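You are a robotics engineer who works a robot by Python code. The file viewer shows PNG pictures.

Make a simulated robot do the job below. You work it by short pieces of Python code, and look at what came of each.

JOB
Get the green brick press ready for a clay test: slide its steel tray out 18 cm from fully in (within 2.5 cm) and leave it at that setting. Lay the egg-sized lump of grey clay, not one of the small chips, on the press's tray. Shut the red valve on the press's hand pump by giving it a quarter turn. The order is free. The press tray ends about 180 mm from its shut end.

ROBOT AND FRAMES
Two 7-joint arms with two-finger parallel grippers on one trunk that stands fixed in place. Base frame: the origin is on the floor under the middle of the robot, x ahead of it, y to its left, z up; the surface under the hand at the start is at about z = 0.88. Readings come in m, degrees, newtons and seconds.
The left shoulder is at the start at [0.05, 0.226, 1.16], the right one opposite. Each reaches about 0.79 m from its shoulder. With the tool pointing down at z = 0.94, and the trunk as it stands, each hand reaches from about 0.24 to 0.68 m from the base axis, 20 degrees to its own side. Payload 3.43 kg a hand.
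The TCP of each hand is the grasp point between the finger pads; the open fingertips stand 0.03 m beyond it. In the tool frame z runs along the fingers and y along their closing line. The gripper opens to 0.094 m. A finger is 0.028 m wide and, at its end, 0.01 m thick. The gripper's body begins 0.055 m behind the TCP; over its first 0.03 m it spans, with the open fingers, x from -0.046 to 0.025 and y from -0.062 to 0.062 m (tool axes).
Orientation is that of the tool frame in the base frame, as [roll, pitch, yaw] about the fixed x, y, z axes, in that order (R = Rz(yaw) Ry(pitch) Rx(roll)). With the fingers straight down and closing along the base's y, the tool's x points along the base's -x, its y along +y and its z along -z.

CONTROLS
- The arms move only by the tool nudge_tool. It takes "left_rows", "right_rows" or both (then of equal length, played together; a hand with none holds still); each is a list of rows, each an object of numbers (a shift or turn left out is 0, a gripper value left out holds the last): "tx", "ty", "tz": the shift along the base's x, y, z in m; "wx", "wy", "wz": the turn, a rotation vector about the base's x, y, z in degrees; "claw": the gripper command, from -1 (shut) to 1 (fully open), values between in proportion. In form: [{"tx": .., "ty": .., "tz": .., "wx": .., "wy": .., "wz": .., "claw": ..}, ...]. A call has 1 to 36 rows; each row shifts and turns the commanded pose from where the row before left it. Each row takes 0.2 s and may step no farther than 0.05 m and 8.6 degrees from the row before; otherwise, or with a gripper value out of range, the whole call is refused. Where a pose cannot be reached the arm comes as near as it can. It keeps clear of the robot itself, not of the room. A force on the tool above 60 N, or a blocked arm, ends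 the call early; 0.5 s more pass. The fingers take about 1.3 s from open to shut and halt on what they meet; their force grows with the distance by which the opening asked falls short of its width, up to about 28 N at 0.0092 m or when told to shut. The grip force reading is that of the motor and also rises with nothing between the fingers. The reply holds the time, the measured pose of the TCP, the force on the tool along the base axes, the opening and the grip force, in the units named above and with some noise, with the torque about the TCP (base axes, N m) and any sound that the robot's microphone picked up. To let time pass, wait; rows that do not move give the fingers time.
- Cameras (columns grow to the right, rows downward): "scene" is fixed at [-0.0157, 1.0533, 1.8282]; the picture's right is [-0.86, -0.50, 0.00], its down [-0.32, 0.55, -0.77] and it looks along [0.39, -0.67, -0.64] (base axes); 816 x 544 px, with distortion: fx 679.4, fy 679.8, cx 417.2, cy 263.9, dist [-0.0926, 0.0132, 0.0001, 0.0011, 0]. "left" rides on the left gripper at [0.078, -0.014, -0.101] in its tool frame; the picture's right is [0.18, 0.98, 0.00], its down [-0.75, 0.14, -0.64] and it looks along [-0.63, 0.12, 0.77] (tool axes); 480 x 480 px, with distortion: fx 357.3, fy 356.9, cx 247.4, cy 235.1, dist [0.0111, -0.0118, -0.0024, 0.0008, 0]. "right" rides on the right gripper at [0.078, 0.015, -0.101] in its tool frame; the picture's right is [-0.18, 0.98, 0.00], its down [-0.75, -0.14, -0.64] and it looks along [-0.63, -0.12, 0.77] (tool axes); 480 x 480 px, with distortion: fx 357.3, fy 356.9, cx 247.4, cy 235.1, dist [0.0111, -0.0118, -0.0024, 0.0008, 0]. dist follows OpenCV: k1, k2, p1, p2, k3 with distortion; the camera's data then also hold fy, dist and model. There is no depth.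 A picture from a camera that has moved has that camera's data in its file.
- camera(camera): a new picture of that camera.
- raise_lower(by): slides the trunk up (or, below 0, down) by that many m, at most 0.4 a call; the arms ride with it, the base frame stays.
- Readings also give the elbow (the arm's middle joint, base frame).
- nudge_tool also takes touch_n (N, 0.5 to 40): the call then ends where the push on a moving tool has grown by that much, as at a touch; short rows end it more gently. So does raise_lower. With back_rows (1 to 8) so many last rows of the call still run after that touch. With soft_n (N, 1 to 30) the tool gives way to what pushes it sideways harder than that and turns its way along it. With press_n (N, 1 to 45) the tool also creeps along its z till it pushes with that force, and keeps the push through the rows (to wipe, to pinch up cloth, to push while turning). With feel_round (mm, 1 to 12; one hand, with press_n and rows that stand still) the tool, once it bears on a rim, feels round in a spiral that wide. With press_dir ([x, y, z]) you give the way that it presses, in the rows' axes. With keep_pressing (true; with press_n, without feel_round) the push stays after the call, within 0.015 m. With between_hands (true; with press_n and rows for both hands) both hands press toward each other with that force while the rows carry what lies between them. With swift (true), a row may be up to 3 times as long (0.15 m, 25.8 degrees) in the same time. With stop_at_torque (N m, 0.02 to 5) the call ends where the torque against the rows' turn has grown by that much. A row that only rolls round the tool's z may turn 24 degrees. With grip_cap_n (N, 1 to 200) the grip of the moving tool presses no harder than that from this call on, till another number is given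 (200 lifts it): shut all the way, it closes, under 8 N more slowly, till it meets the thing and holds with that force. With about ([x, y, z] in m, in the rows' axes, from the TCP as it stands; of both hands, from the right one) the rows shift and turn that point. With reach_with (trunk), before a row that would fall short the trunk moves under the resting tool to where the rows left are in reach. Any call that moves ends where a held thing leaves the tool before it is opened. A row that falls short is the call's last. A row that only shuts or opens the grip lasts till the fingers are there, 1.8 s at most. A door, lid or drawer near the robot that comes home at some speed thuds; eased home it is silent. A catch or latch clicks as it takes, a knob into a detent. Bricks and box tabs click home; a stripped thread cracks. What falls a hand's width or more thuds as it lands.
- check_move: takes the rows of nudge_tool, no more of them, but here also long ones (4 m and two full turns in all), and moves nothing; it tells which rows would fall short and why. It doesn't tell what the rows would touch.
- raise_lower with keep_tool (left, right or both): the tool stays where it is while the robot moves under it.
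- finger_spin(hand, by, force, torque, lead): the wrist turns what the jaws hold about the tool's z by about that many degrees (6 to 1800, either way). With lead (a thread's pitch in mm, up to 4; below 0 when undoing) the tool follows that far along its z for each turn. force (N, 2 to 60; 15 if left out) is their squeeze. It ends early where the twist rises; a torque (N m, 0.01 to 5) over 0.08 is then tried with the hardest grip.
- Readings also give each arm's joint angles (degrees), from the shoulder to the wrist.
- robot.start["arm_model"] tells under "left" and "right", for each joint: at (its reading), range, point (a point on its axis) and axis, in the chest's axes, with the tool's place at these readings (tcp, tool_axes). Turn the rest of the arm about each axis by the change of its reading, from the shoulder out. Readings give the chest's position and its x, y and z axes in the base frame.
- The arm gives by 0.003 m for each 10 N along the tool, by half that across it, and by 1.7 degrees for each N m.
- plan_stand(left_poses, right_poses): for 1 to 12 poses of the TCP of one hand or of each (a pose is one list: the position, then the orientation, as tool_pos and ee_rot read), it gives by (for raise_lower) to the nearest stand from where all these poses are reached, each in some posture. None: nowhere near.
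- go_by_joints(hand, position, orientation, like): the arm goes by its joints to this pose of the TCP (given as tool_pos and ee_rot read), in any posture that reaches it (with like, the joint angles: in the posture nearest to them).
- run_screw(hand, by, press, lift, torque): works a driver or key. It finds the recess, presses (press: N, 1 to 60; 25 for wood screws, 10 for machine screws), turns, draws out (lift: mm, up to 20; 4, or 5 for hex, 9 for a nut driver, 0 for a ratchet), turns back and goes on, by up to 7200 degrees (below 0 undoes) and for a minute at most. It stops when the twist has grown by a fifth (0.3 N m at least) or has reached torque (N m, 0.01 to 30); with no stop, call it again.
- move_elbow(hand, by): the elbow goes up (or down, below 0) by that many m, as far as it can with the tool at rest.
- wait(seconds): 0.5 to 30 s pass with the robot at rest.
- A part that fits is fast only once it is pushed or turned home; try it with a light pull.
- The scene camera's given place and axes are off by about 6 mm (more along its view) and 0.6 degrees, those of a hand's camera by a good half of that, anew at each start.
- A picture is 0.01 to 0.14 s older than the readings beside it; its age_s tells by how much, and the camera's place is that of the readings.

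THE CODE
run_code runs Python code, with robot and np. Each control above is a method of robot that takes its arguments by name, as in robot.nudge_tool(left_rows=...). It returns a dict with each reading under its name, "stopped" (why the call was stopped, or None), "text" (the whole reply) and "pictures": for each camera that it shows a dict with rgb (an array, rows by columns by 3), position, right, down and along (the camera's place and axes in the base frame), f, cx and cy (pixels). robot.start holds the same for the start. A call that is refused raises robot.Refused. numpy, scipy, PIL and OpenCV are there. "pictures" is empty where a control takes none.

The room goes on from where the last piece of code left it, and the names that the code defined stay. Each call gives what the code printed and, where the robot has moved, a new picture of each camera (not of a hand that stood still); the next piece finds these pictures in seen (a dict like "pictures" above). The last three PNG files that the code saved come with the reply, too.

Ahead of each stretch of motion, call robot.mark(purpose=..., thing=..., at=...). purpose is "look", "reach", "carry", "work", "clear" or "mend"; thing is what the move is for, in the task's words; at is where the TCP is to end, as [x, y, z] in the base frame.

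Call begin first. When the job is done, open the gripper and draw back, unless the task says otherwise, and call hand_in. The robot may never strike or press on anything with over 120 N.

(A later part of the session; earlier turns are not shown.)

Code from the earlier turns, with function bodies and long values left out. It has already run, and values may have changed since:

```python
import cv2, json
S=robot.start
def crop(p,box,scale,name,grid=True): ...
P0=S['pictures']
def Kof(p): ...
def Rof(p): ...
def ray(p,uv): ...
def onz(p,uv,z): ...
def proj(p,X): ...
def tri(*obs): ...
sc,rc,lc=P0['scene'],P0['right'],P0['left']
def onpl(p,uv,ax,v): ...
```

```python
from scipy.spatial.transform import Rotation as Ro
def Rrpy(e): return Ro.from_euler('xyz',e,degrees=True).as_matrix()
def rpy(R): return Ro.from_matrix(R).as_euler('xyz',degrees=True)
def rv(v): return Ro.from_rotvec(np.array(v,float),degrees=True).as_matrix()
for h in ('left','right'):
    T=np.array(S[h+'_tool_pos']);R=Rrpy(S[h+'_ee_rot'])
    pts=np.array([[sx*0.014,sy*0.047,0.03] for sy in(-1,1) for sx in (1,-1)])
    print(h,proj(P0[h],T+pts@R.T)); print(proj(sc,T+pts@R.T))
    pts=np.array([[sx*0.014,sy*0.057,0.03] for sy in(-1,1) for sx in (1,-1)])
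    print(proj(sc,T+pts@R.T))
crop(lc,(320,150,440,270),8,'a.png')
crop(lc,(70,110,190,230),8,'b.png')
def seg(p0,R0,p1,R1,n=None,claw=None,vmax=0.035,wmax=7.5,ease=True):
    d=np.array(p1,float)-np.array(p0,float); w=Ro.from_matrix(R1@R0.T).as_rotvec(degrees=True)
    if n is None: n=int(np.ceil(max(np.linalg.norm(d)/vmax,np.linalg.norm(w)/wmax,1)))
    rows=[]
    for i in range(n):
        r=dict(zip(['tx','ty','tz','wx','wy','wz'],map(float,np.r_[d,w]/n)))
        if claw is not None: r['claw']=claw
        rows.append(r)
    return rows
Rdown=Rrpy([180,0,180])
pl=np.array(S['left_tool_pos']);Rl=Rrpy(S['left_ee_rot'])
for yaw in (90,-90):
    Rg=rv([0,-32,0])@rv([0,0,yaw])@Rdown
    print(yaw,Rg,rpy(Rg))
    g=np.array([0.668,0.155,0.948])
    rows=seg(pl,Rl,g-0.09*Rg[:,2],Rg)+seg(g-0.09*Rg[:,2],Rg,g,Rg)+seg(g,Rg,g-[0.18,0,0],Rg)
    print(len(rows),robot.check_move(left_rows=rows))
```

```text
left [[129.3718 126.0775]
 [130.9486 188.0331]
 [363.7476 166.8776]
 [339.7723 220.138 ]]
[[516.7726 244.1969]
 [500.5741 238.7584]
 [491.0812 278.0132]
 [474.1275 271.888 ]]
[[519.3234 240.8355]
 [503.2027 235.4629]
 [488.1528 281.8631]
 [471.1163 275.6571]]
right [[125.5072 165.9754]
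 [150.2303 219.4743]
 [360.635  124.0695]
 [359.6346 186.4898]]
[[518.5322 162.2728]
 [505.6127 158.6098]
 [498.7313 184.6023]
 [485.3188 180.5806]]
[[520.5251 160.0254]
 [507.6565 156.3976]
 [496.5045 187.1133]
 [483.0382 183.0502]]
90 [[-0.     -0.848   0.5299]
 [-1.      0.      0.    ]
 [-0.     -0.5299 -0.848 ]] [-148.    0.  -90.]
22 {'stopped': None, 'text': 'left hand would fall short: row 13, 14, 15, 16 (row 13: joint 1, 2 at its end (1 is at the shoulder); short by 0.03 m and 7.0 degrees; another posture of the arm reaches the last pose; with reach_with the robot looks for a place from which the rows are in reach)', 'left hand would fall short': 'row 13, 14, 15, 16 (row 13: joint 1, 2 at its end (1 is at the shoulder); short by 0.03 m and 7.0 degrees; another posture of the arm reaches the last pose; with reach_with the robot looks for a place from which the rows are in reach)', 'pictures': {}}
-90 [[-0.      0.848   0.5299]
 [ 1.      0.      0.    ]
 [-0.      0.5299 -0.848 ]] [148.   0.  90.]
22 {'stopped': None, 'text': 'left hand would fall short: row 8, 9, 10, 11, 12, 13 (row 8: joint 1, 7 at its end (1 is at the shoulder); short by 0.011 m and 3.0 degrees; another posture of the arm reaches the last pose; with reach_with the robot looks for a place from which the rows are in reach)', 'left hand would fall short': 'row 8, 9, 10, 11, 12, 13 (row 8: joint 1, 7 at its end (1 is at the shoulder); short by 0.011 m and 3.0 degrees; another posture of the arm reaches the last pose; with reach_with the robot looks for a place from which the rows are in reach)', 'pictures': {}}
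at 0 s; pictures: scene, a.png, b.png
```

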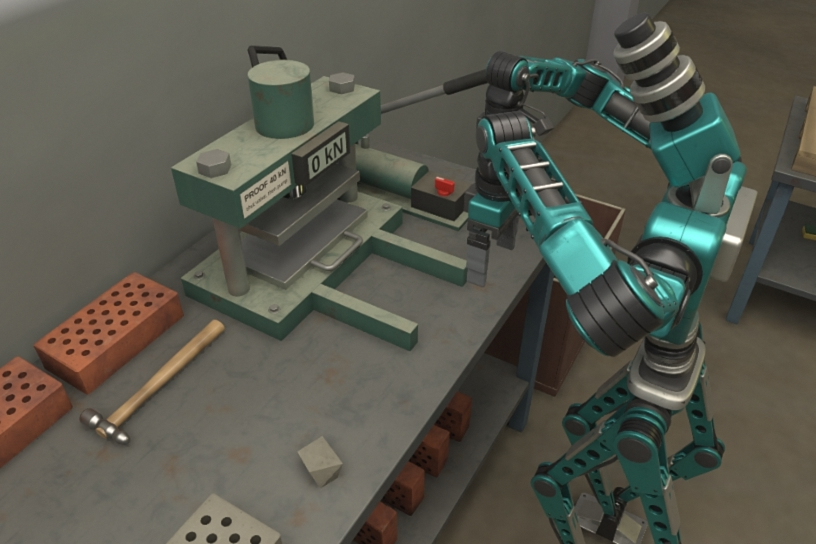

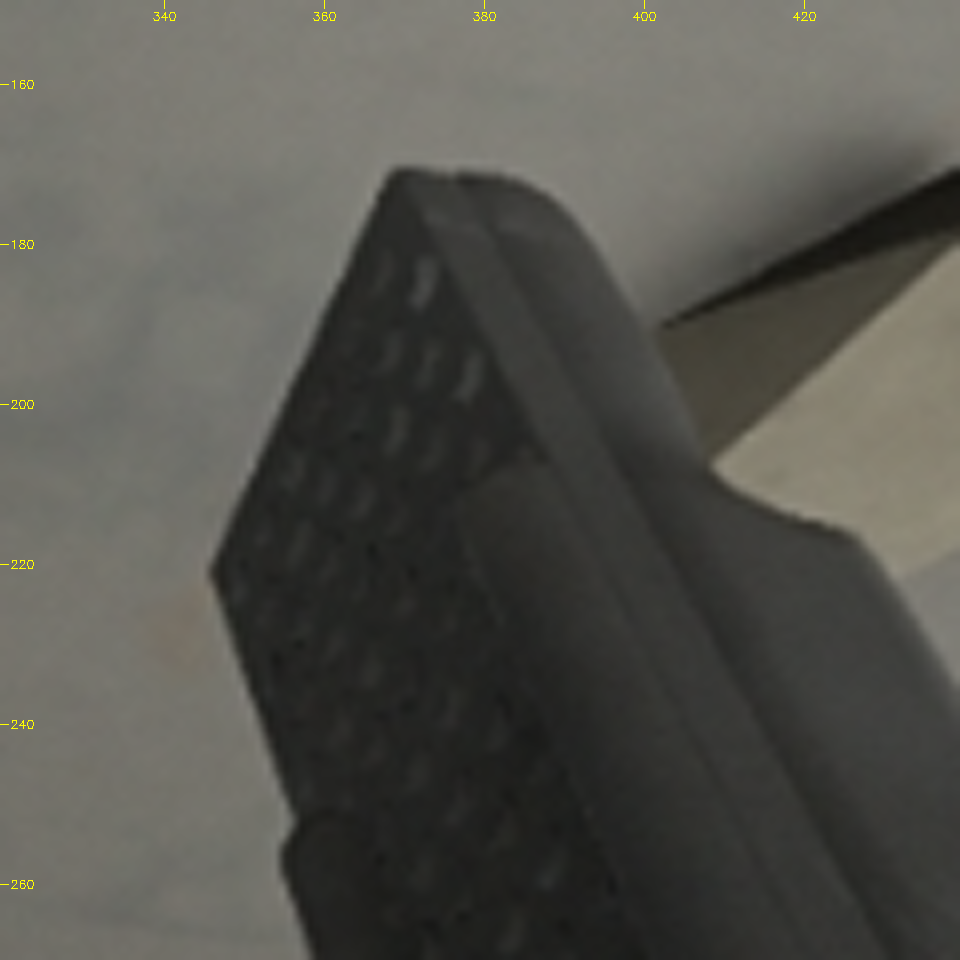

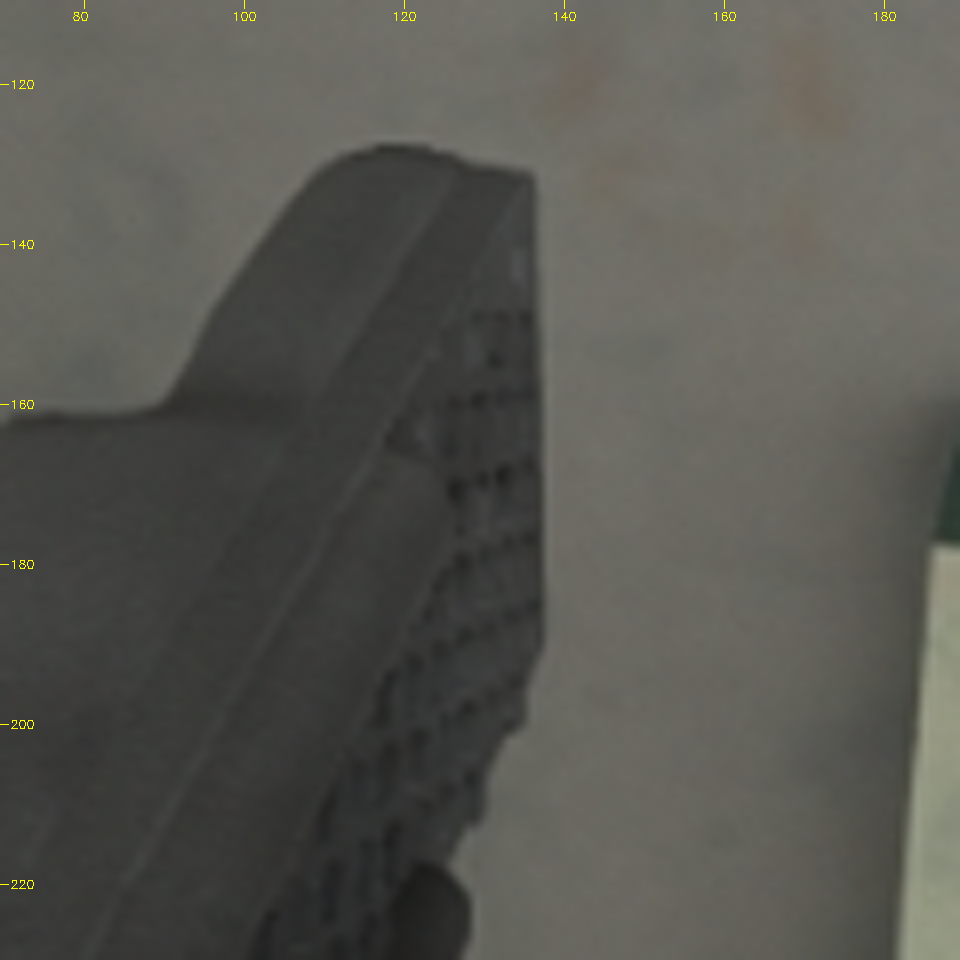

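```python
from scipy.optimize import least_squares
AM=S['arm_model']; CH=np.array(S['chest position'])
def fk(h,q,chest=None):
    chest=CH if chest is None else np.array(chest)
    m=AM[h]; R=np.eye(3); t=np.zeros(3); pts=[]
    for i in range(7):
        a=np.array(m['axis'][i]);a=a/np.linalg.norm(a);p=np.array(m['point'][i])
        pts.append(R@p+t+chest)
        Ri=Ro.from_rotvec(a*np.radians(q[i]-m['at'][i])).as_matrix()
        t=t+R@(p-Ri@p); R=R@Ri
    return R@np.array(m['tcp'])+t+chest, R@np.array(m['tool_axes']).T, np.array(pts)
def ik(h,p,R,q0,chest=None,w=1e-5,elbow_z=None):
    lo,hi=np.array(AM[h]['range']).T
    q0=np.clip(q0,lo+1,hi-1)
    def f(q):
        pp,RR,pts=fk(h,q,chest)
        r=np.r_[pp-p,0.2*Ro.from_matrix(RR@R.T).as_rotvec(),w*(q-q0)]
        if elbow_z is not None: r=np.r_[r,0.05*(pts[3][2]-elbow_z)]
        return r
    s=least_squares(f,q0,bounds=(lo,hi))
    return s.x,np.linalg.norm(s.fun[:6])
rng=np.random.default_rng(0)
np.set_printoptions(precision=3,suppress=True,linewidth=170)
for yaw in (90,-90):
    Rg=rv([0,-32,0])@rv([0,0,yaw])@Rdown
    for ez in (1.05,1.15,1.25):
        q=np.array([70,30,-50,60,0,50,-50.])
        for nm,p in (('pre',g-0.08*Rg[:,2]),('g',g),('end',g-[0.18,0,0])):
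            q,e=ik('left',p,Rg,q,elbow_z=ez)
            print(yaw,ez,nm,q.round(0),round(e,4),fk('left',q)[2][3])
for yaw in (0,45,90,135):
    q=np.array([70,30,-50,60,0,50,-50.])
    for ez in (1.1,1.2):
        q,e=ik('left',np.array([0.43,0.58,0.905]),rv([0,0,yaw])@Rdown,q,elbow_z=ez);print('lump',yaw,q.round(0),round(e,4),fk('left',q)[2][3])
```

```text
90 1.05 pre [  65.   21.  -46.   81. -143.   92.  -53.] 0.0 [0.317 0.322 1.052]
90 1.05 g [  65.   19.  -53.   65. -142.   77.  -55.] 0.0 [0.321 0.306 1.05 ]
90 1.05 end [  60.   42.  -65.  117. -138.   90.  -26.] 0.0 [0.26  0.414 1.05 ]
90 1.15 pre [  87.   31.  -83.   81. -118.   75.  -38.] 0.0 [0.32  0.365 1.151]
90 1.15 g [  88.   24.  -97.   65. -112.   59.  -41.] 0.0 [0.335 0.331 1.15 ]
90 1.15 end [  88.   45.  -98.  117. -127.   74.  -11.] 0.0 [0.278 0.425 1.15 ]
90 1.25 pre [ 111.   27. -120.   81.  -96.   54.  -31.] 0.0 [0.314 0.347 1.25 ]
90 1.25 g [ 110.   12. -144.   65.  -74.   34.  -39.] 0.0 [0.337 0.275 1.248]
90 1.25 end [ 113.   37. -129.  117. -120.   56.    2.] 0.0 [0.287 0.393 1.25 ]
-90 1.05 pre [ 65.  21. -45.  81.  37. -92. -53.] 0.0 [0.317 0.321 1.051]
-90 1.05 g [ 65.  19. -53.  65.  38. -77. -55.] 0.0 [0.321 0.306 1.05 ]
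-90 1.05 end [ 60.  42. -65. 117.  42. -90. -26.] 0.0 [0.26  0.414 1.05 ]
-90 1.15 pre [ 87.  31. -82.  81.  62. -75. -38.] 0.0 [0.32  0.365 1.15 ]
-90 1.15 g [ 88.  24. -97.  65.  68. -59. -41.] 0.0 [0.335 0.331 1.15 ]
-90 1.15 end [ 88.  45. -98. 117.  53. -74. -11.] 0.0 [0.278 0.426 1.15 ]
-90 1.25 pre [ 110.   27. -119.   81.   84.  -54.  -31.] 0.0 [0.314 0.348 1.249]
-90 1.25 g [ 110.   12. -144.   65.  106.  -34.  -39.] 0.0 [0.337 0.275 1.248]
-90 1.25 end [ 113.   37. -129.  117.   60.  -56.    2.] 0.0 [0.287 0.393 1.25 ]
lump 0 [ 102.   77. -119.   78.  -91.   73. -172.] 0.0386 [0.136 0.516 1.17 ]
lump 0 [ 105.   77. -122.   78.  -90.   72. -172.] 0.0386 [0.136 0.516 1.173]
lump 45 [  51.   71.  -48.   65. -102.   89. -145.] 0.0 [0.144 0.508 1.102]
lump 45 [ 114.   70. -141.   65.  -70.   69. -147.] 0.0 [0.163 0.505 1.195]
lump 90 [  51.   71.  -48.   65. -102.   89. -100.] 0.0 [0.144 0.508 1.102]
lump 90 [ 114.   70. -141.   65.  -70.   69. -102.] 0.0 [0.163 0.505 1.195]
lump 135 [  51.   71.  -48.   65. -103.   89.  -55.] 0.0 [0.145 0.508 1.102]
lump 135 [ 114.   70. -141.   65.  -70.   69.  -57.] 0.0 [0.163 0.505 1.195]
at 0 s; pictures: none, as the robot has not moved
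```

```python
r=robot.camera(camera='right'); print(r['text'])
def rows_from(poses,claw=None):
    rows=[]
    for (p0,R0),(p1,R1) in zip(poses[:-1],poses[1:]):
        w=Ro.from_matrix(R1@R0.T).as_rotvec(degrees=True)
        r=dict(zip(['tx','ty','tz','wx','wy','wz'],map(float,np.r_[p1-p0,w])))
        if claw is not None: r['claw']=float(claw)
        rows.append(r)
    return rows
def ease(n):
    v=np.minimum(np.minimum(np.arange(1,n+1),np.arange(n,0,-1)),2.5); return np.r_[0,np.cumsum(v)/v.sum()]
def bez(ctrl,R0,R1,n,rot_end=1.0):
    ctrl=[np.array(c,float) for c in ctrl]
    def B(t):
        c=ctrl
        while len(c)>1: c=[a*(1-t)+b*t for a,b in zip(c[:-1],c[1:])]
        return c[0]
    ts=np.linspace(0,1,200);P=np.array([B(t) for t in ts]);L=np.r_[0,np.cumsum(np.linalg.norm(np.diff(P,axis=0),axis=1))]
    L=L/L[-1] if L[-1]>1e-9 else ts
    w=Ro.from_matrix(R1@R0.T).as_rotvec(degrees=True)
    return [(B(np.interp(s,L,ts)),rv(w*min(1,s/rot_end))@R0) for s in ease(n)]
def arc(p,R,c,deg,n):
    return [(c+rv([0,0,deg*s])@(p-c),rv([0,0,deg*s])@R) for s in np.linspace(0,1,n+1)]
pr=np.array([0.409,-0.0064,1.1595]);Rr=Rdown
Rv=rv([0,-27,0])@Rdown
vc=np.array([0.617,-0.165,0.952]); gv=vc-0.02*Rv[:,2]
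pre=np.array([0.49,-0.165,0.995])
poses=bez([pr,[0.43,-0.06,1.04],[0.44,-0.165,1.0],pre],Rr,Rv,10)
rowsA=rows_from(poses,0.0)
rowsB=seg(pre,Rv,gv,Rv)
for d in (-95,95):
    print(robot.check_move(right_rows=rowsA+rowsB+rows_from(arc(gv,Rv,vc,d,12)))['text'])
for p,R in poses: print(p,p-0.19*R[:,2])
crop(sc,(430,30,620,150),6,'a.png')
```

```text
taken
every row is in reach
right hand would fall short: row 19, 20, 21, 22, 23, 24, 25, 26 (row 19: joint 7 at its end (1 is at the shoulder); short by 0.003 m and 5.0 degrees; another posture of the arm reaches the last pose; with reach_with the robot looks for a place from which the rows are in reach)
[ 0.409 -0.006  1.159] [ 0.409 -0.006  1.349]
[ 0.411 -0.012  1.149] [ 0.407 -0.012  1.338]
[ 0.415 -0.023  1.127] [ 0.402 -0.023  1.317]
[ 0.42  -0.04   1.102] [ 0.396 -0.04   1.291]
[ 0.425 -0.059  1.078] [ 0.391 -0.059  1.265]
[ 0.431 -0.08   1.057] [ 0.386 -0.08   1.242]
[ 0.437 -0.102  1.037] [ 0.383 -0.102  1.219]
[ 0.446 -0.126  1.02 ] [ 0.382 -0.126  1.198]
[ 0.46  -0.149  1.005] [ 0.385 -0.149  1.18 ]
[ 0.478 -0.163  0.997] [ 0.396 -0.163  1.168]
[ 0.49  -0.165  0.995] [ 0.404 -0.165  1.164]
at 0 s; pictures: scene, a.png
```

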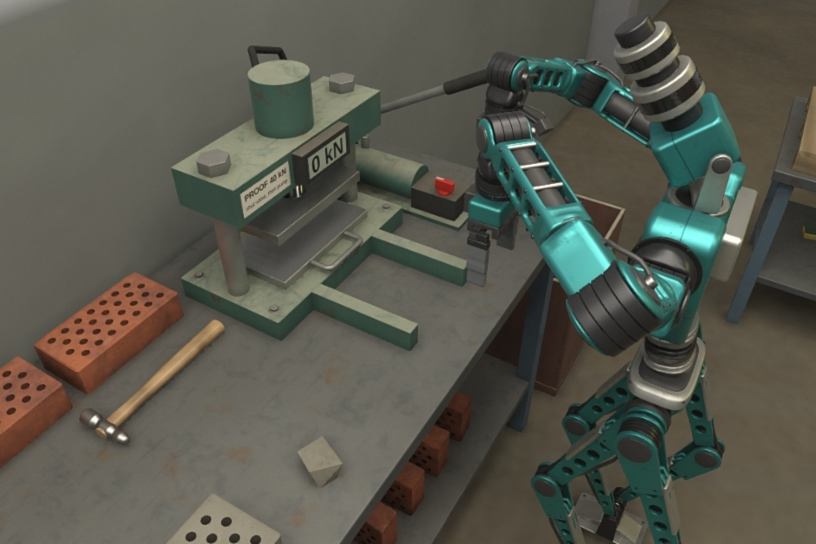

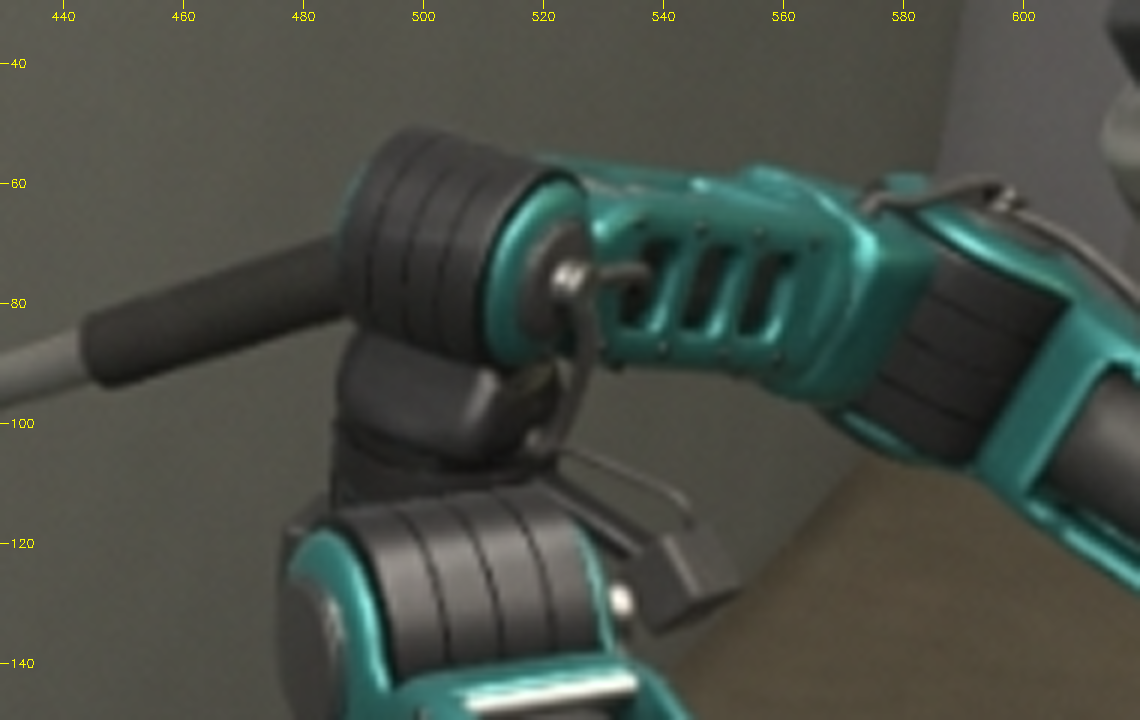

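```python
pre=np.array([0.525,-0.165,0.995])
poses=bez([pr,[0.43,-0.06,1.04],[0.45,-0.165,1.0],pre],Rr,Rv,11)
robot.mark(purpose='reach',thing='red valve',at=[float(x) for x in gv])
r=robot.nudge_tool(right_rows=rows_from(poses,0.1)); print(r['text'])
cmdR=(pre.copy(),Rv.copy()); r1=r
```

```text
clock: 2.6
left_tool_pos: [0.2856, 0.2932, 1.2029]
left_ee_rot: [-179.9, -0.1, 179.9]
left_wrist_force: [0.3, 0.2, 0.5]
left_wrist_torque: [0.02, 0.0, 0.01]
left_width: 0.0942
left_gripper_force: 0.0
left_joint angles: [1.0, 121.8, 33.5, 119.0, -45.2, 99.6, -137.5]
left_elbow: [0.0634, 0.4779, 1.3308]
right_tool_pos: [0.5268, -0.1648, 0.9939]
right_ee_rot: [-179.9, 26.8, -179.7]
right_wrist_force: [0.2, 0.7, -1.3]
right_wrist_torque: [0.0, 0.02, 0.02]
right_width: 0.0513
right_gripper_force: 0.1
right_joint angles: [92.5, 42.5, -92.5, 104.9, -112.7, 76.7, -114.7]
right_elbow: [0.2856, -0.4198, 1.1681]
right joints allow a turn about the tool's z of: [320.0, -60.0]
trunk travel left (down, up): [-0.188, 0.079]
chest position: [-0.0002, -0.0012, 1.1614]
chest axes: [[1.0, 0.0, -0.0001], [0.0, 1.0, -0.0001], [0.0001, 0.0001, 1.0]]
at 3 s; pictures: scene, right
```

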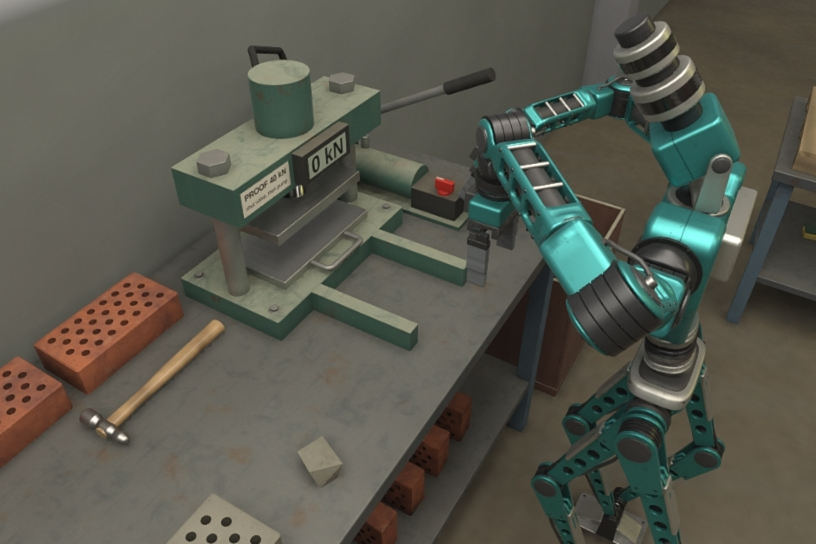

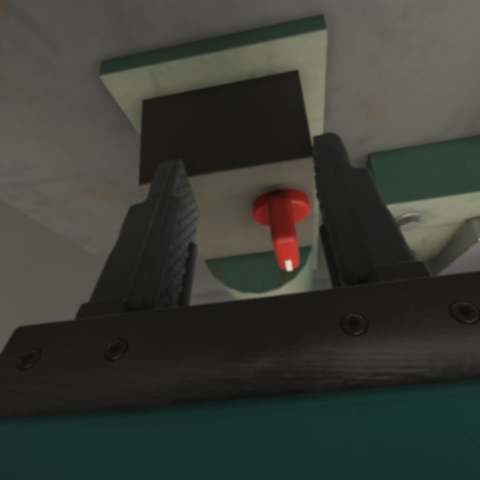

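```python
rc1=seen['right']; sc1=seen['scene']
print({k:v for k,v in rc1.items() if k!='rgb'})
crop(rc1,(230,140,350,290),8,'a.png')
crop(rc1,(80,0,480,300),3,'b.png')
crop(rc,(70,160,260,310),6,'c.png')
```

```text
{'position': array([ 0.413, -0.15 ,  1.049]), 'right': array([0.161, 0.984, 0.082]), 'down': array([ 0.384, -0.139,  0.913]), 'along': array([ 0.909, -0.115, -0.4  ]), 'f': 357.3, 'cx': 247.4, 'cy': 235.1, 'fy': 356.9, 'dist': array([ 0.011, -0.012, -0.002,  0.001,  0.   ]), 'model': 'radial', 'age_s': 0.02}
at 3 s; pictures: a.png, b.png, c.png
```

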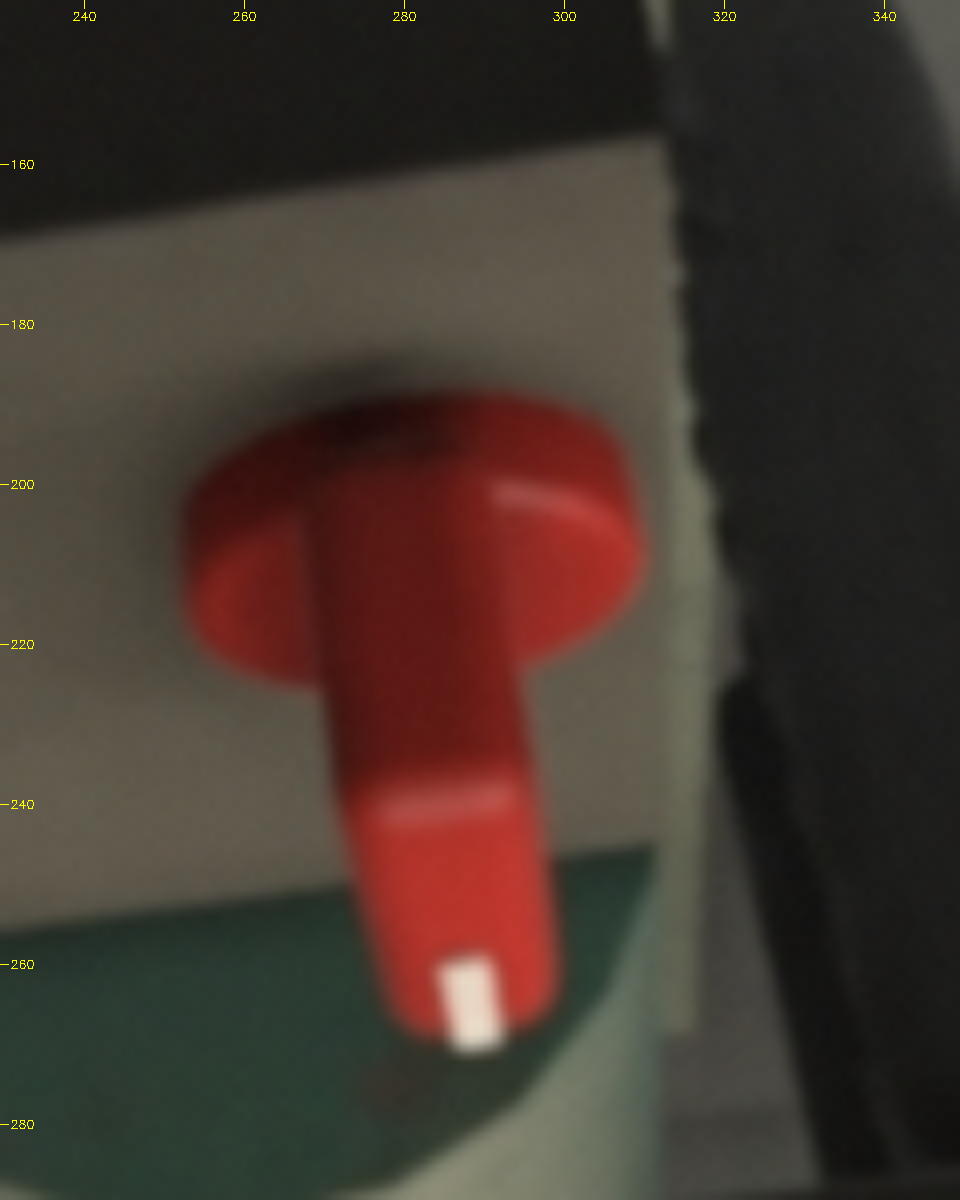

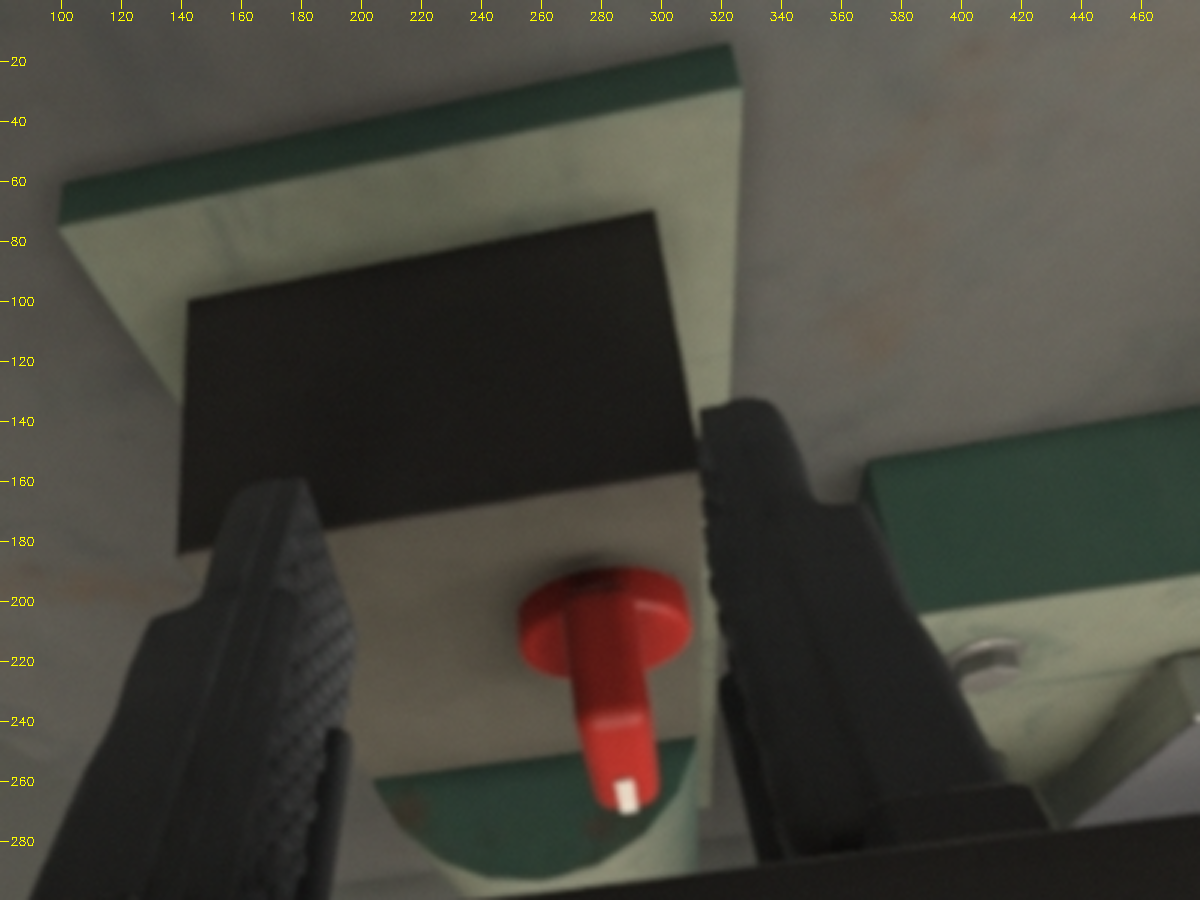

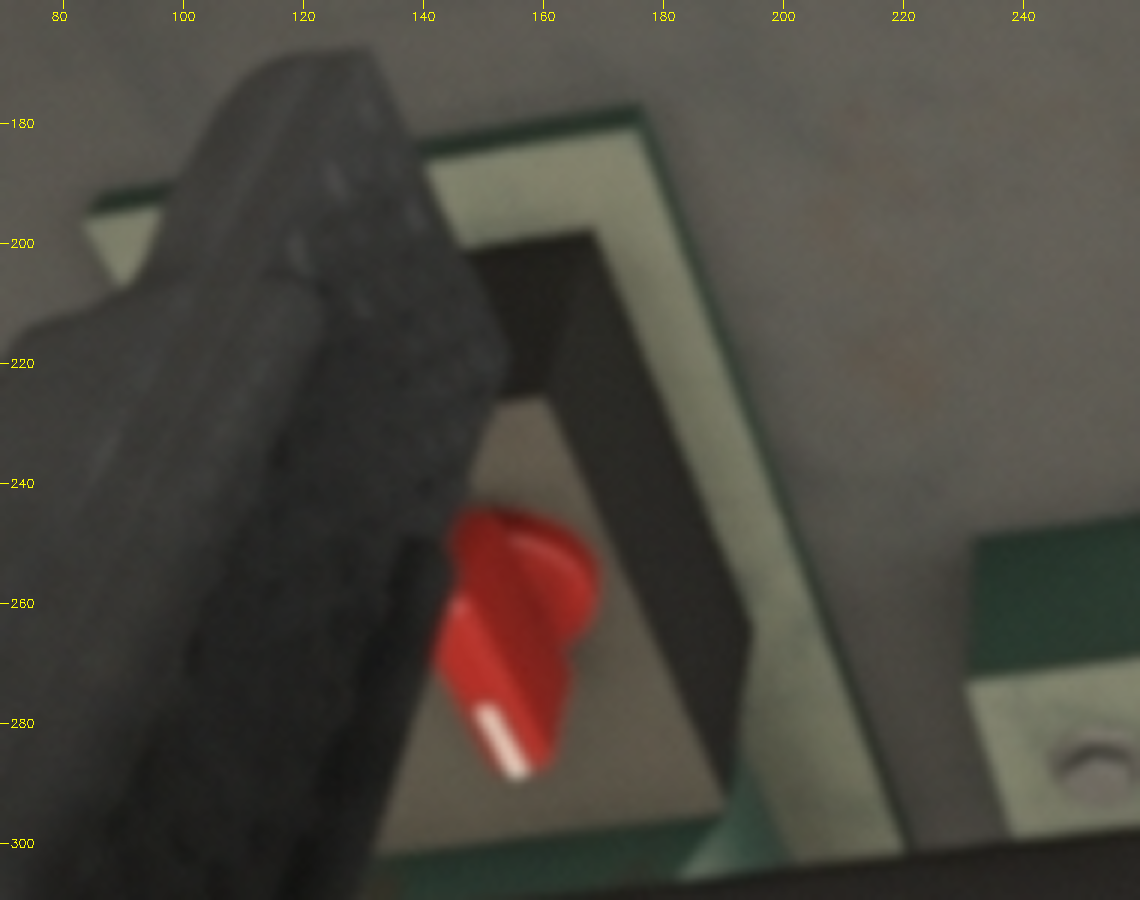

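```python
np.set_printoptions(precision=4,suppress=True,linewidth=170)
views={'s':('scene',sc),'r0':('right',rc),'l0':('left',lc),'r1':('right',rc1)}
def toolcam(h):
    s=1 if h=='left' else -1
    p=dict(P0[h]); p['position']=np.array([0.078,-0.014 if s>0 else 0.015,-0.101])
    p['right']=np.array([s*0.1845,0.9828,0]);p['down']=np.array([-0.7535,s*0.1415,-0.642]);p['along']=np.array([-0.631,s*0.1185,0.7667]);return p
views['rt']=('right',toolcam('right'));views['lt']=('left',toolcam('left'))
obs={
'boltR':{'s':(385.5,205.3),'r0':(252.3,288.7),'r1':(408,224.5)},
'baseRtop':{'s':(401.5,206.5),'r0':(230.3,273.5)},
'baseRbot':{'s':(402,223),'r0':(232,249.3),'r1':(368.5,154)},
'railRrootL':{'s':(371,235.3),'r0':(332.5,259.5)},
'railRrootR':{'s':(379,228.3),'r0':(308.5,262.5)},
'railRtipLtop':{'s':(463.5,268.7),'r0':(323,76),'l0':(20,151)},
'railRtipLbot':{'s':(462,285.7),'r0':(315,61),'l0':(38.5,133.5)},
'railRtipRbot':{'r0':(285.7,67.3),'l0':(14,129.3)},
'whitefar':{'s':(435.7,176.7),'r0':(156,289),'r1':(289.5,270.5)},
'whitenear':{'s':(443.5,179),'r0':(150,277),'r1':(287.3,259.3)},
'blockLtop':{'s':(454.7,201),'r0':(160.5,225.5),'r1':(312.5,156)},
'blockLbot':{'s':(453.8,220.7),'r0':(168.5,197.7),'r1':(297.5,69.5)},
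'blockLfar':{'s':(410.5,187),'r0':(190.3,295),'r1':(311.5,244.8)},
'plateLtop':{'s':(458.3,227),'r0':(176,180.7),'r1':(326.5,28.3)},
'plateLbot':{'s':(458.2,230.7),'r0':(176.7,176.5),'r1':(323,14)},
'plateRtop':{'r0':(83,196),'r1':(99,75)},
'railLtipLtop':{'s':(410.3,332.7),'l0':(210,180.7)},
'railLtipRtop':{'s':(417.3,324),'l0':(186,177.3)},
'railLtipLbot':{'s':(410,350.2),'l0':(212.7,162)},
'baseLbot':{'s':(280.5,340),'l0':(256.7,286.5)},
'lumpA':{'s':(342.3,463),'l0':(443,176.5)},
'lumpB':{'s':(309.3,471.7),'l0':(462.3,205)},
'lumpD':{'s':(320,487.5),'l0':(455.5,181)},
'lumpE':{'s':(337.3,477),'l0':(440,170)},
'trayFRtop':{'s':(366,209.5),'r1':(478,239)},
}
known=[('lt',(0.0135,-0.047,0.03),(136.3,131),2.5),('lt',(-0.0135,-0.047,0.03),(137.3,189.5),2.5),('lt',(0.0135,0.047,0.03),(368.5,170.5),2.5),('lt',(-0.0135,0.047,0.03),(345.7,221),2.5),
('rt',(0.0135,-0.047,0.03),(131.5,167.5),2.5),('rt',(-0.0135,-0.047,0.03),(154,219),2.5),('rt',(0.0135,0.047,0.03),(369,126),2.5),('rt',(-0.0135,0.047,0.03),(367,186),2.5),
('rt',(0.0135,-0.0256,0.03),(181.5,159.5),2.5),('rt',(0.0135,0.0256,0.03),(313,136),2.5),
('s',(0.2856-0.0135,0.2931-0.047,1.1729),(512.5,250),1.0),('s',(0.2856+0.0135,0.2931-0.047,1.1729),(496,244.3),1.0)]
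same=[(2,['baseRbot','railRtipLbot','railRtipRbot','plateLbot','railLtipLbot','baseLbot']),(2,['baseRtop','railRrootL','railRrootR','railRtipLtop','railLtipLtop','railLtipRtop']),(2,['blockLtop','blockLfar']),(2,['plateLtop','plateRtop','blockLbot']),(2,['whitefar','whitenear'])]
def adj(p,c):
    R=Rof(p); q=dict(p); q['position']=np.array(p['position'])+R.T@c[:3]
    R2=Ro.from_rotvec(c[3:]).as_matrix()@R; q['right'],q['down'],q['along']=R2; return q
def BA(verbose=True):
    global CAL,PTS,VA
    names=list(obs); mv=[v for v in views if v not in('s','rt','lt')]
    x0=np.r_[np.zeros(18+6*len(mv)),np.concatenate([tri(*[(views[v][1],uv) for v,uv in obs[n].items()])[0] for n in names])]
    ci={'scene':0,'left':6,'right':12}; o=18+6*len(mv)
    def cams(x):
        return {v:adj(p,x[ci[c]:ci[c]+6]+(x[18+6*mv.index(v):24+6*mv.index(v)] if v in mv else 0)) for v,(c,p) in views.items()}
    def f(x):
        C=cams(x);X=x[o:].reshape(-1,3);res=[]
        for v in views:
            idx=[i for i,n in enumerate(names) if v in obs[n]]
            if idx: res.append(((proj(C[v],X[idx])-np.array([obs[names[i]][v] for i in idx]))/(0.4 if v=='s' else 0.7)).ravel())
        for v,P,uv,s in known: res.append((proj(C[v],P)[0]-uv)/s)
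        for ax,ns in same:
            z=X[[names.index(n) for n in ns],ax];res.append((z-z.mean())/0.0007)
        res.append(x[:6]/np.r_[0.005,0.005,0.009,[0.008]*3])
        for k in(6,12):res.append(x[k:k+6]/np.r_[0.003,0.003,0.004,[0.005]*3])
        res.append((x[18:o].reshape(-1,6)/np.r_[[0.001]*3,[0.002]*3]).ravel())
        return np.concatenate(res)
    s=least_squares(f,x0,loss='soft_l1',f_scale=2,x_scale=0.01)
    CAL={c:s.x[k:k+6] for c,k in ci.items()};PTS=dict(zip(names,s.x[o:].reshape(-1,3)));VA=cams(s.x)
    if verbose:
        print(s.cost,CAL)
        for n in names: print(n,PTS[n],{v:round(float(np.linalg.norm(proj(VA[v],PTS[n])[0]-uv)),1) for v,uv in obs[n].items()})
BA()
zt=PTS['blockLtop'][2]
for dz in (0.006,0.008):
    print([onz(VA['r1'],uv,zt+dz) for uv in [(253,215),(310,209)]])
```

```text
12.496498939284995 {'scene': array([ 0.0006,  0.0023, -0.0004, -0.0095, -0.0058,  0.0063]), 'left': array([-0.0012, -0.0003, -0.0004,  0.0014,  0.0056, -0.0022]), 'right': array([-0.0018,  0.0002,  0.0031,  0.0043,  0.0006,  0.0011])}
boltR [ 0.7021 -0.0551  0.933 ] {'s': 0.2, 'r0': 0.6, 'r1': 0.2}
baseRtop [ 0.6733 -0.0798  0.9263] {'s': 0.4, 'r0': 0.5}
baseRbot [ 0.6727 -0.0795  0.8786] {'s': 0.2, 'r0': 0.1, 'r1': 0.1}
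railRrootL [0.6717 0.0546 0.9268] {'s': 0.2, 'r0': 0.3}
railRrootR [0.6708 0.0236 0.9269] {'s': 0.2, 'r0': 0.3}
railRtipLtop [0.4426 0.0536 0.9268] {'s': 0.2, 'r0': 0.1, 'l0': 0.2}
railRtipLbot [0.4429 0.0534 0.879 ] {'s': 0.3, 'r0': 0.2, 'l0': 0.2}
railRtipRbot [0.4431 0.0245 0.8788] {'r0': 0.1, 'l0': 0.1}
whitefar [ 0.6248 -0.155   0.9831] {'s': 0.2, 'r0': 0.4, 'r1': 0.2}
whitenear [ 0.6042 -0.1551  0.983 ] {'s': 0.0, 'r0': 0.1, 'r1': 0.1}
blockLtop [ 0.563  -0.1358  0.9465] {'s': 0.1, 'r0': 0.6, 'r1': 0.2}
blockLbot [ 0.563  -0.1356  0.89  ] {'s': 0.3, 'r0': 0.5, 'r1': 0.2}
blockLfar [ 0.6827 -0.136   0.9466] {'s': 0.3, 'r0': 0.2, 'r1': 0.2}
plateLtop [ 0.5424 -0.1205  0.8892] {'s': 0.1, 'r0': 0.7, 'r1': 0.3}
plateLbot [ 0.5425 -0.1205  0.8787] {'s': 0.2, 'r0': 0.2, 'r1': 0.1}
plateRtop [ 0.5422 -0.2389  0.8896] {'r0': 0.2, 'r1': 0.1}
railLtipLtop [0.442  0.2729 0.9268] {'s': 0.1, 'l0': 0.3}
railLtipRtop [0.4429 0.2445 0.9264] {'s': 0.3, 'l0': 0.5}
railLtipLbot [0.4428 0.2725 0.8789] {'s': 0.1, 'l0': 0.2}
baseLbot [0.6738 0.3779 0.8787] {'s': 0.1, 'l0': 0.5}
lumpA [0.3962 0.5631 0.9067] {'s': 0.0, 'l0': 0.1}
lumpB [0.4285 0.6063 0.9131] {'s': 0.0, 'l0': 0.0}
lumpD [0.4131 0.6041 0.8782] {'s': 0.0, 'l0': 0.1}
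lumpE [0.4007 0.5741 0.8785] {'s': 0.0, 'l0': 0.1}
trayFRtop [0.7192 0.0014 0.948 ] {'s': 0.2, 'r1': 0.2}
[array([ 0.6046, -0.1717,  0.9525]), array([ 0.6077, -0.138 ,  0.9525])]
[array([ 0.6007, -0.1713,  0.9545]), array([ 0.6037, -0.1383,  0.9545])]
at 3 s; pictures: none, as the robot has not moved
```

```python
SC=VA['s']
L0=onpl(SC,(381,108),1,-0.18);L1=onpl(SC,(494,73),1,-0.18);print(L0,L1,onpl(SC,(364.5,146),1,-0.18))
def dseg(P,A,B):
    t=np.clip((P-A)@(B-A)/((B-A)@(B-A)),0,1);return np.linalg.norm(P-A-t*(B-A))
vc=np.array([0.6025,-0.155,0.973])
for th in (27,30,33):
    Rv2=rv([0,-th,0])@Rdown; gv=vc-0.021*Rv2[:,2]
    print(th,gv,[round(dseg(p-0.19*R[:,2],L0,L1),3) for p,R in arc(gv,Rv2,vc,-90,6)], (gv+Rv2@[0.014,0,0.03]))
    print(robot.check_move(right_rows=seg(*cmdR,gv,Rv2)+rows_from(arc(gv,Rv2,vc,-98,14)))['text'])
```

```text
[ 0.79   -0.18    1.1073] [ 0.509  -0.18    1.2577] [ 0.842  -0.18    0.9906]
27 [ 0.593  -0.155   0.9917] [np.float64(0.09), np.float64(0.098), np.float64(0.108), np.float64(0.118), np.float64(0.125), np.float64(0.129), np.float64(0.128)] [ 0.5941 -0.155   0.9586]
every row is in reach
30 [ 0.592  -0.155   0.9912] [np.float64(0.099), np.float64(0.107), np.float64(0.118), np.float64(0.128), np.float64(0.136), np.float64(0.14), np.float64(0.138)] [ 0.5949 -0.155   0.9582]
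every row is in reach
33 [ 0.5911 -0.155   0.9906] [np.float64(0.108), np.float64(0.117), np.float64(0.128), np.float64(0.139), np.float64(0.147), np.float64(0.151), np.float64(0.149)] [ 0.5957 -0.155   0.9578]
every row is in reach
at 3 s; pictures: scene
```

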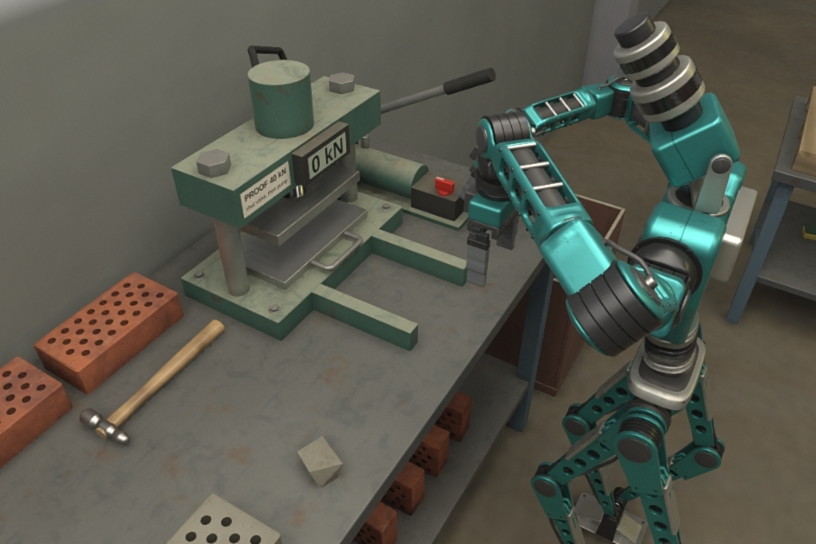

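```python
def pose(r,h): return np.array(r[h+'_tool_pos']),Rrpy(r[h+'_ee_rot'])
def show(r,h):
    print('stopped:',r['stopped']); print('\n'.join(l for l in r['text'].split('\n') if not l.startswith(('right_' if h=='left' else 'left_','chest axes','trunk travel'))))
Rv2=rv([0,-31,0])@Rdown; gv=vc-0.021*Rv2[:,2]
p0=np.array([0.5265,-0.1648,0.9942])
robot.mark(purpose='reach',thing='red valve',at=[float(x) for x in gv])
r=robot.nudge_tool(right_rows=rows_from(bez([p0,[0.565,-0.155,1.0],gv],Rv,Rv2,7),-0.2)); show(r,'right'); r2=r
```

```text
stopped: None
clock: 4.4
right_tool_pos: [0.5903, -0.1543, 0.9923]
right_ee_rot: [179.9, 30.7, 179.8]
right_wrist_force: [0.9, -0.2, 0.6]
right_wrist_torque: [-0.03, 0.0, -0.01]
right_width: 0.0375
right_gripper_force: 0.0
right_joint angles: [91.0, 35.2, -92.4, 90.5, -115.5, 71.4, -119.8]
right_elbow: [0.3085, -0.3853, 1.164]
right joints allow a turn about the tool's z of: [320.0, -50.0]
chest position: [-0.0002, -0.0012, 1.1614]
at 4 s; pictures: scene, right
```

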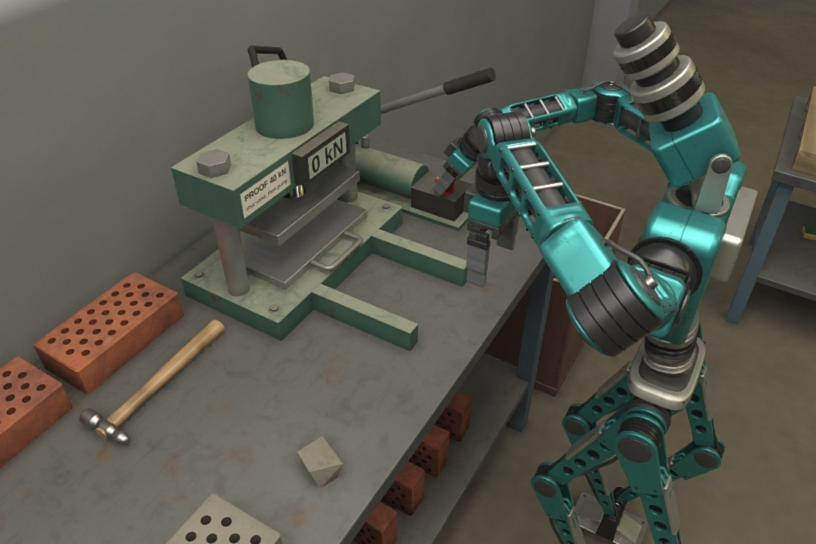

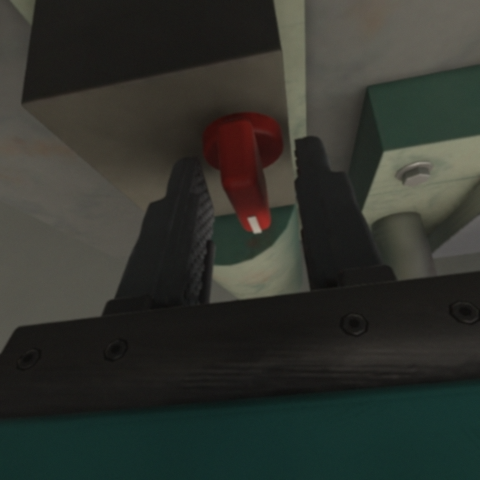

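```python
rc2=seen['right']; C=adj(rc2,CAL['right'])
for n in ('whitefar','whitenear','blockLtop','blockLfar','boltR','baseRbot','baseRtop'): print(n,proj(C,PTS[n]))
def gam(p,g=0.6): return (255*(p['rgb']/255.)**g).astype(np.uint8)
crop(gam(rc2),(160,30,440,270),4,'a.png')
crop(seen['scene'],(400,130,500,235),8,'b.png')
```

```text
whitefar [[258.6819 229.768 ]]
whitenear [[251.732  212.1644]]
blockLtop [[281.489   44.9947]]
blockLfar [[294.5718 201.3053]]
boltR [[415.6532 175.2961]]
baseRbot [[367.5805  84.8948]]
baseRtop [[383.3231 149.5513]]
at 4 s; pictures: a.png, b.png
```

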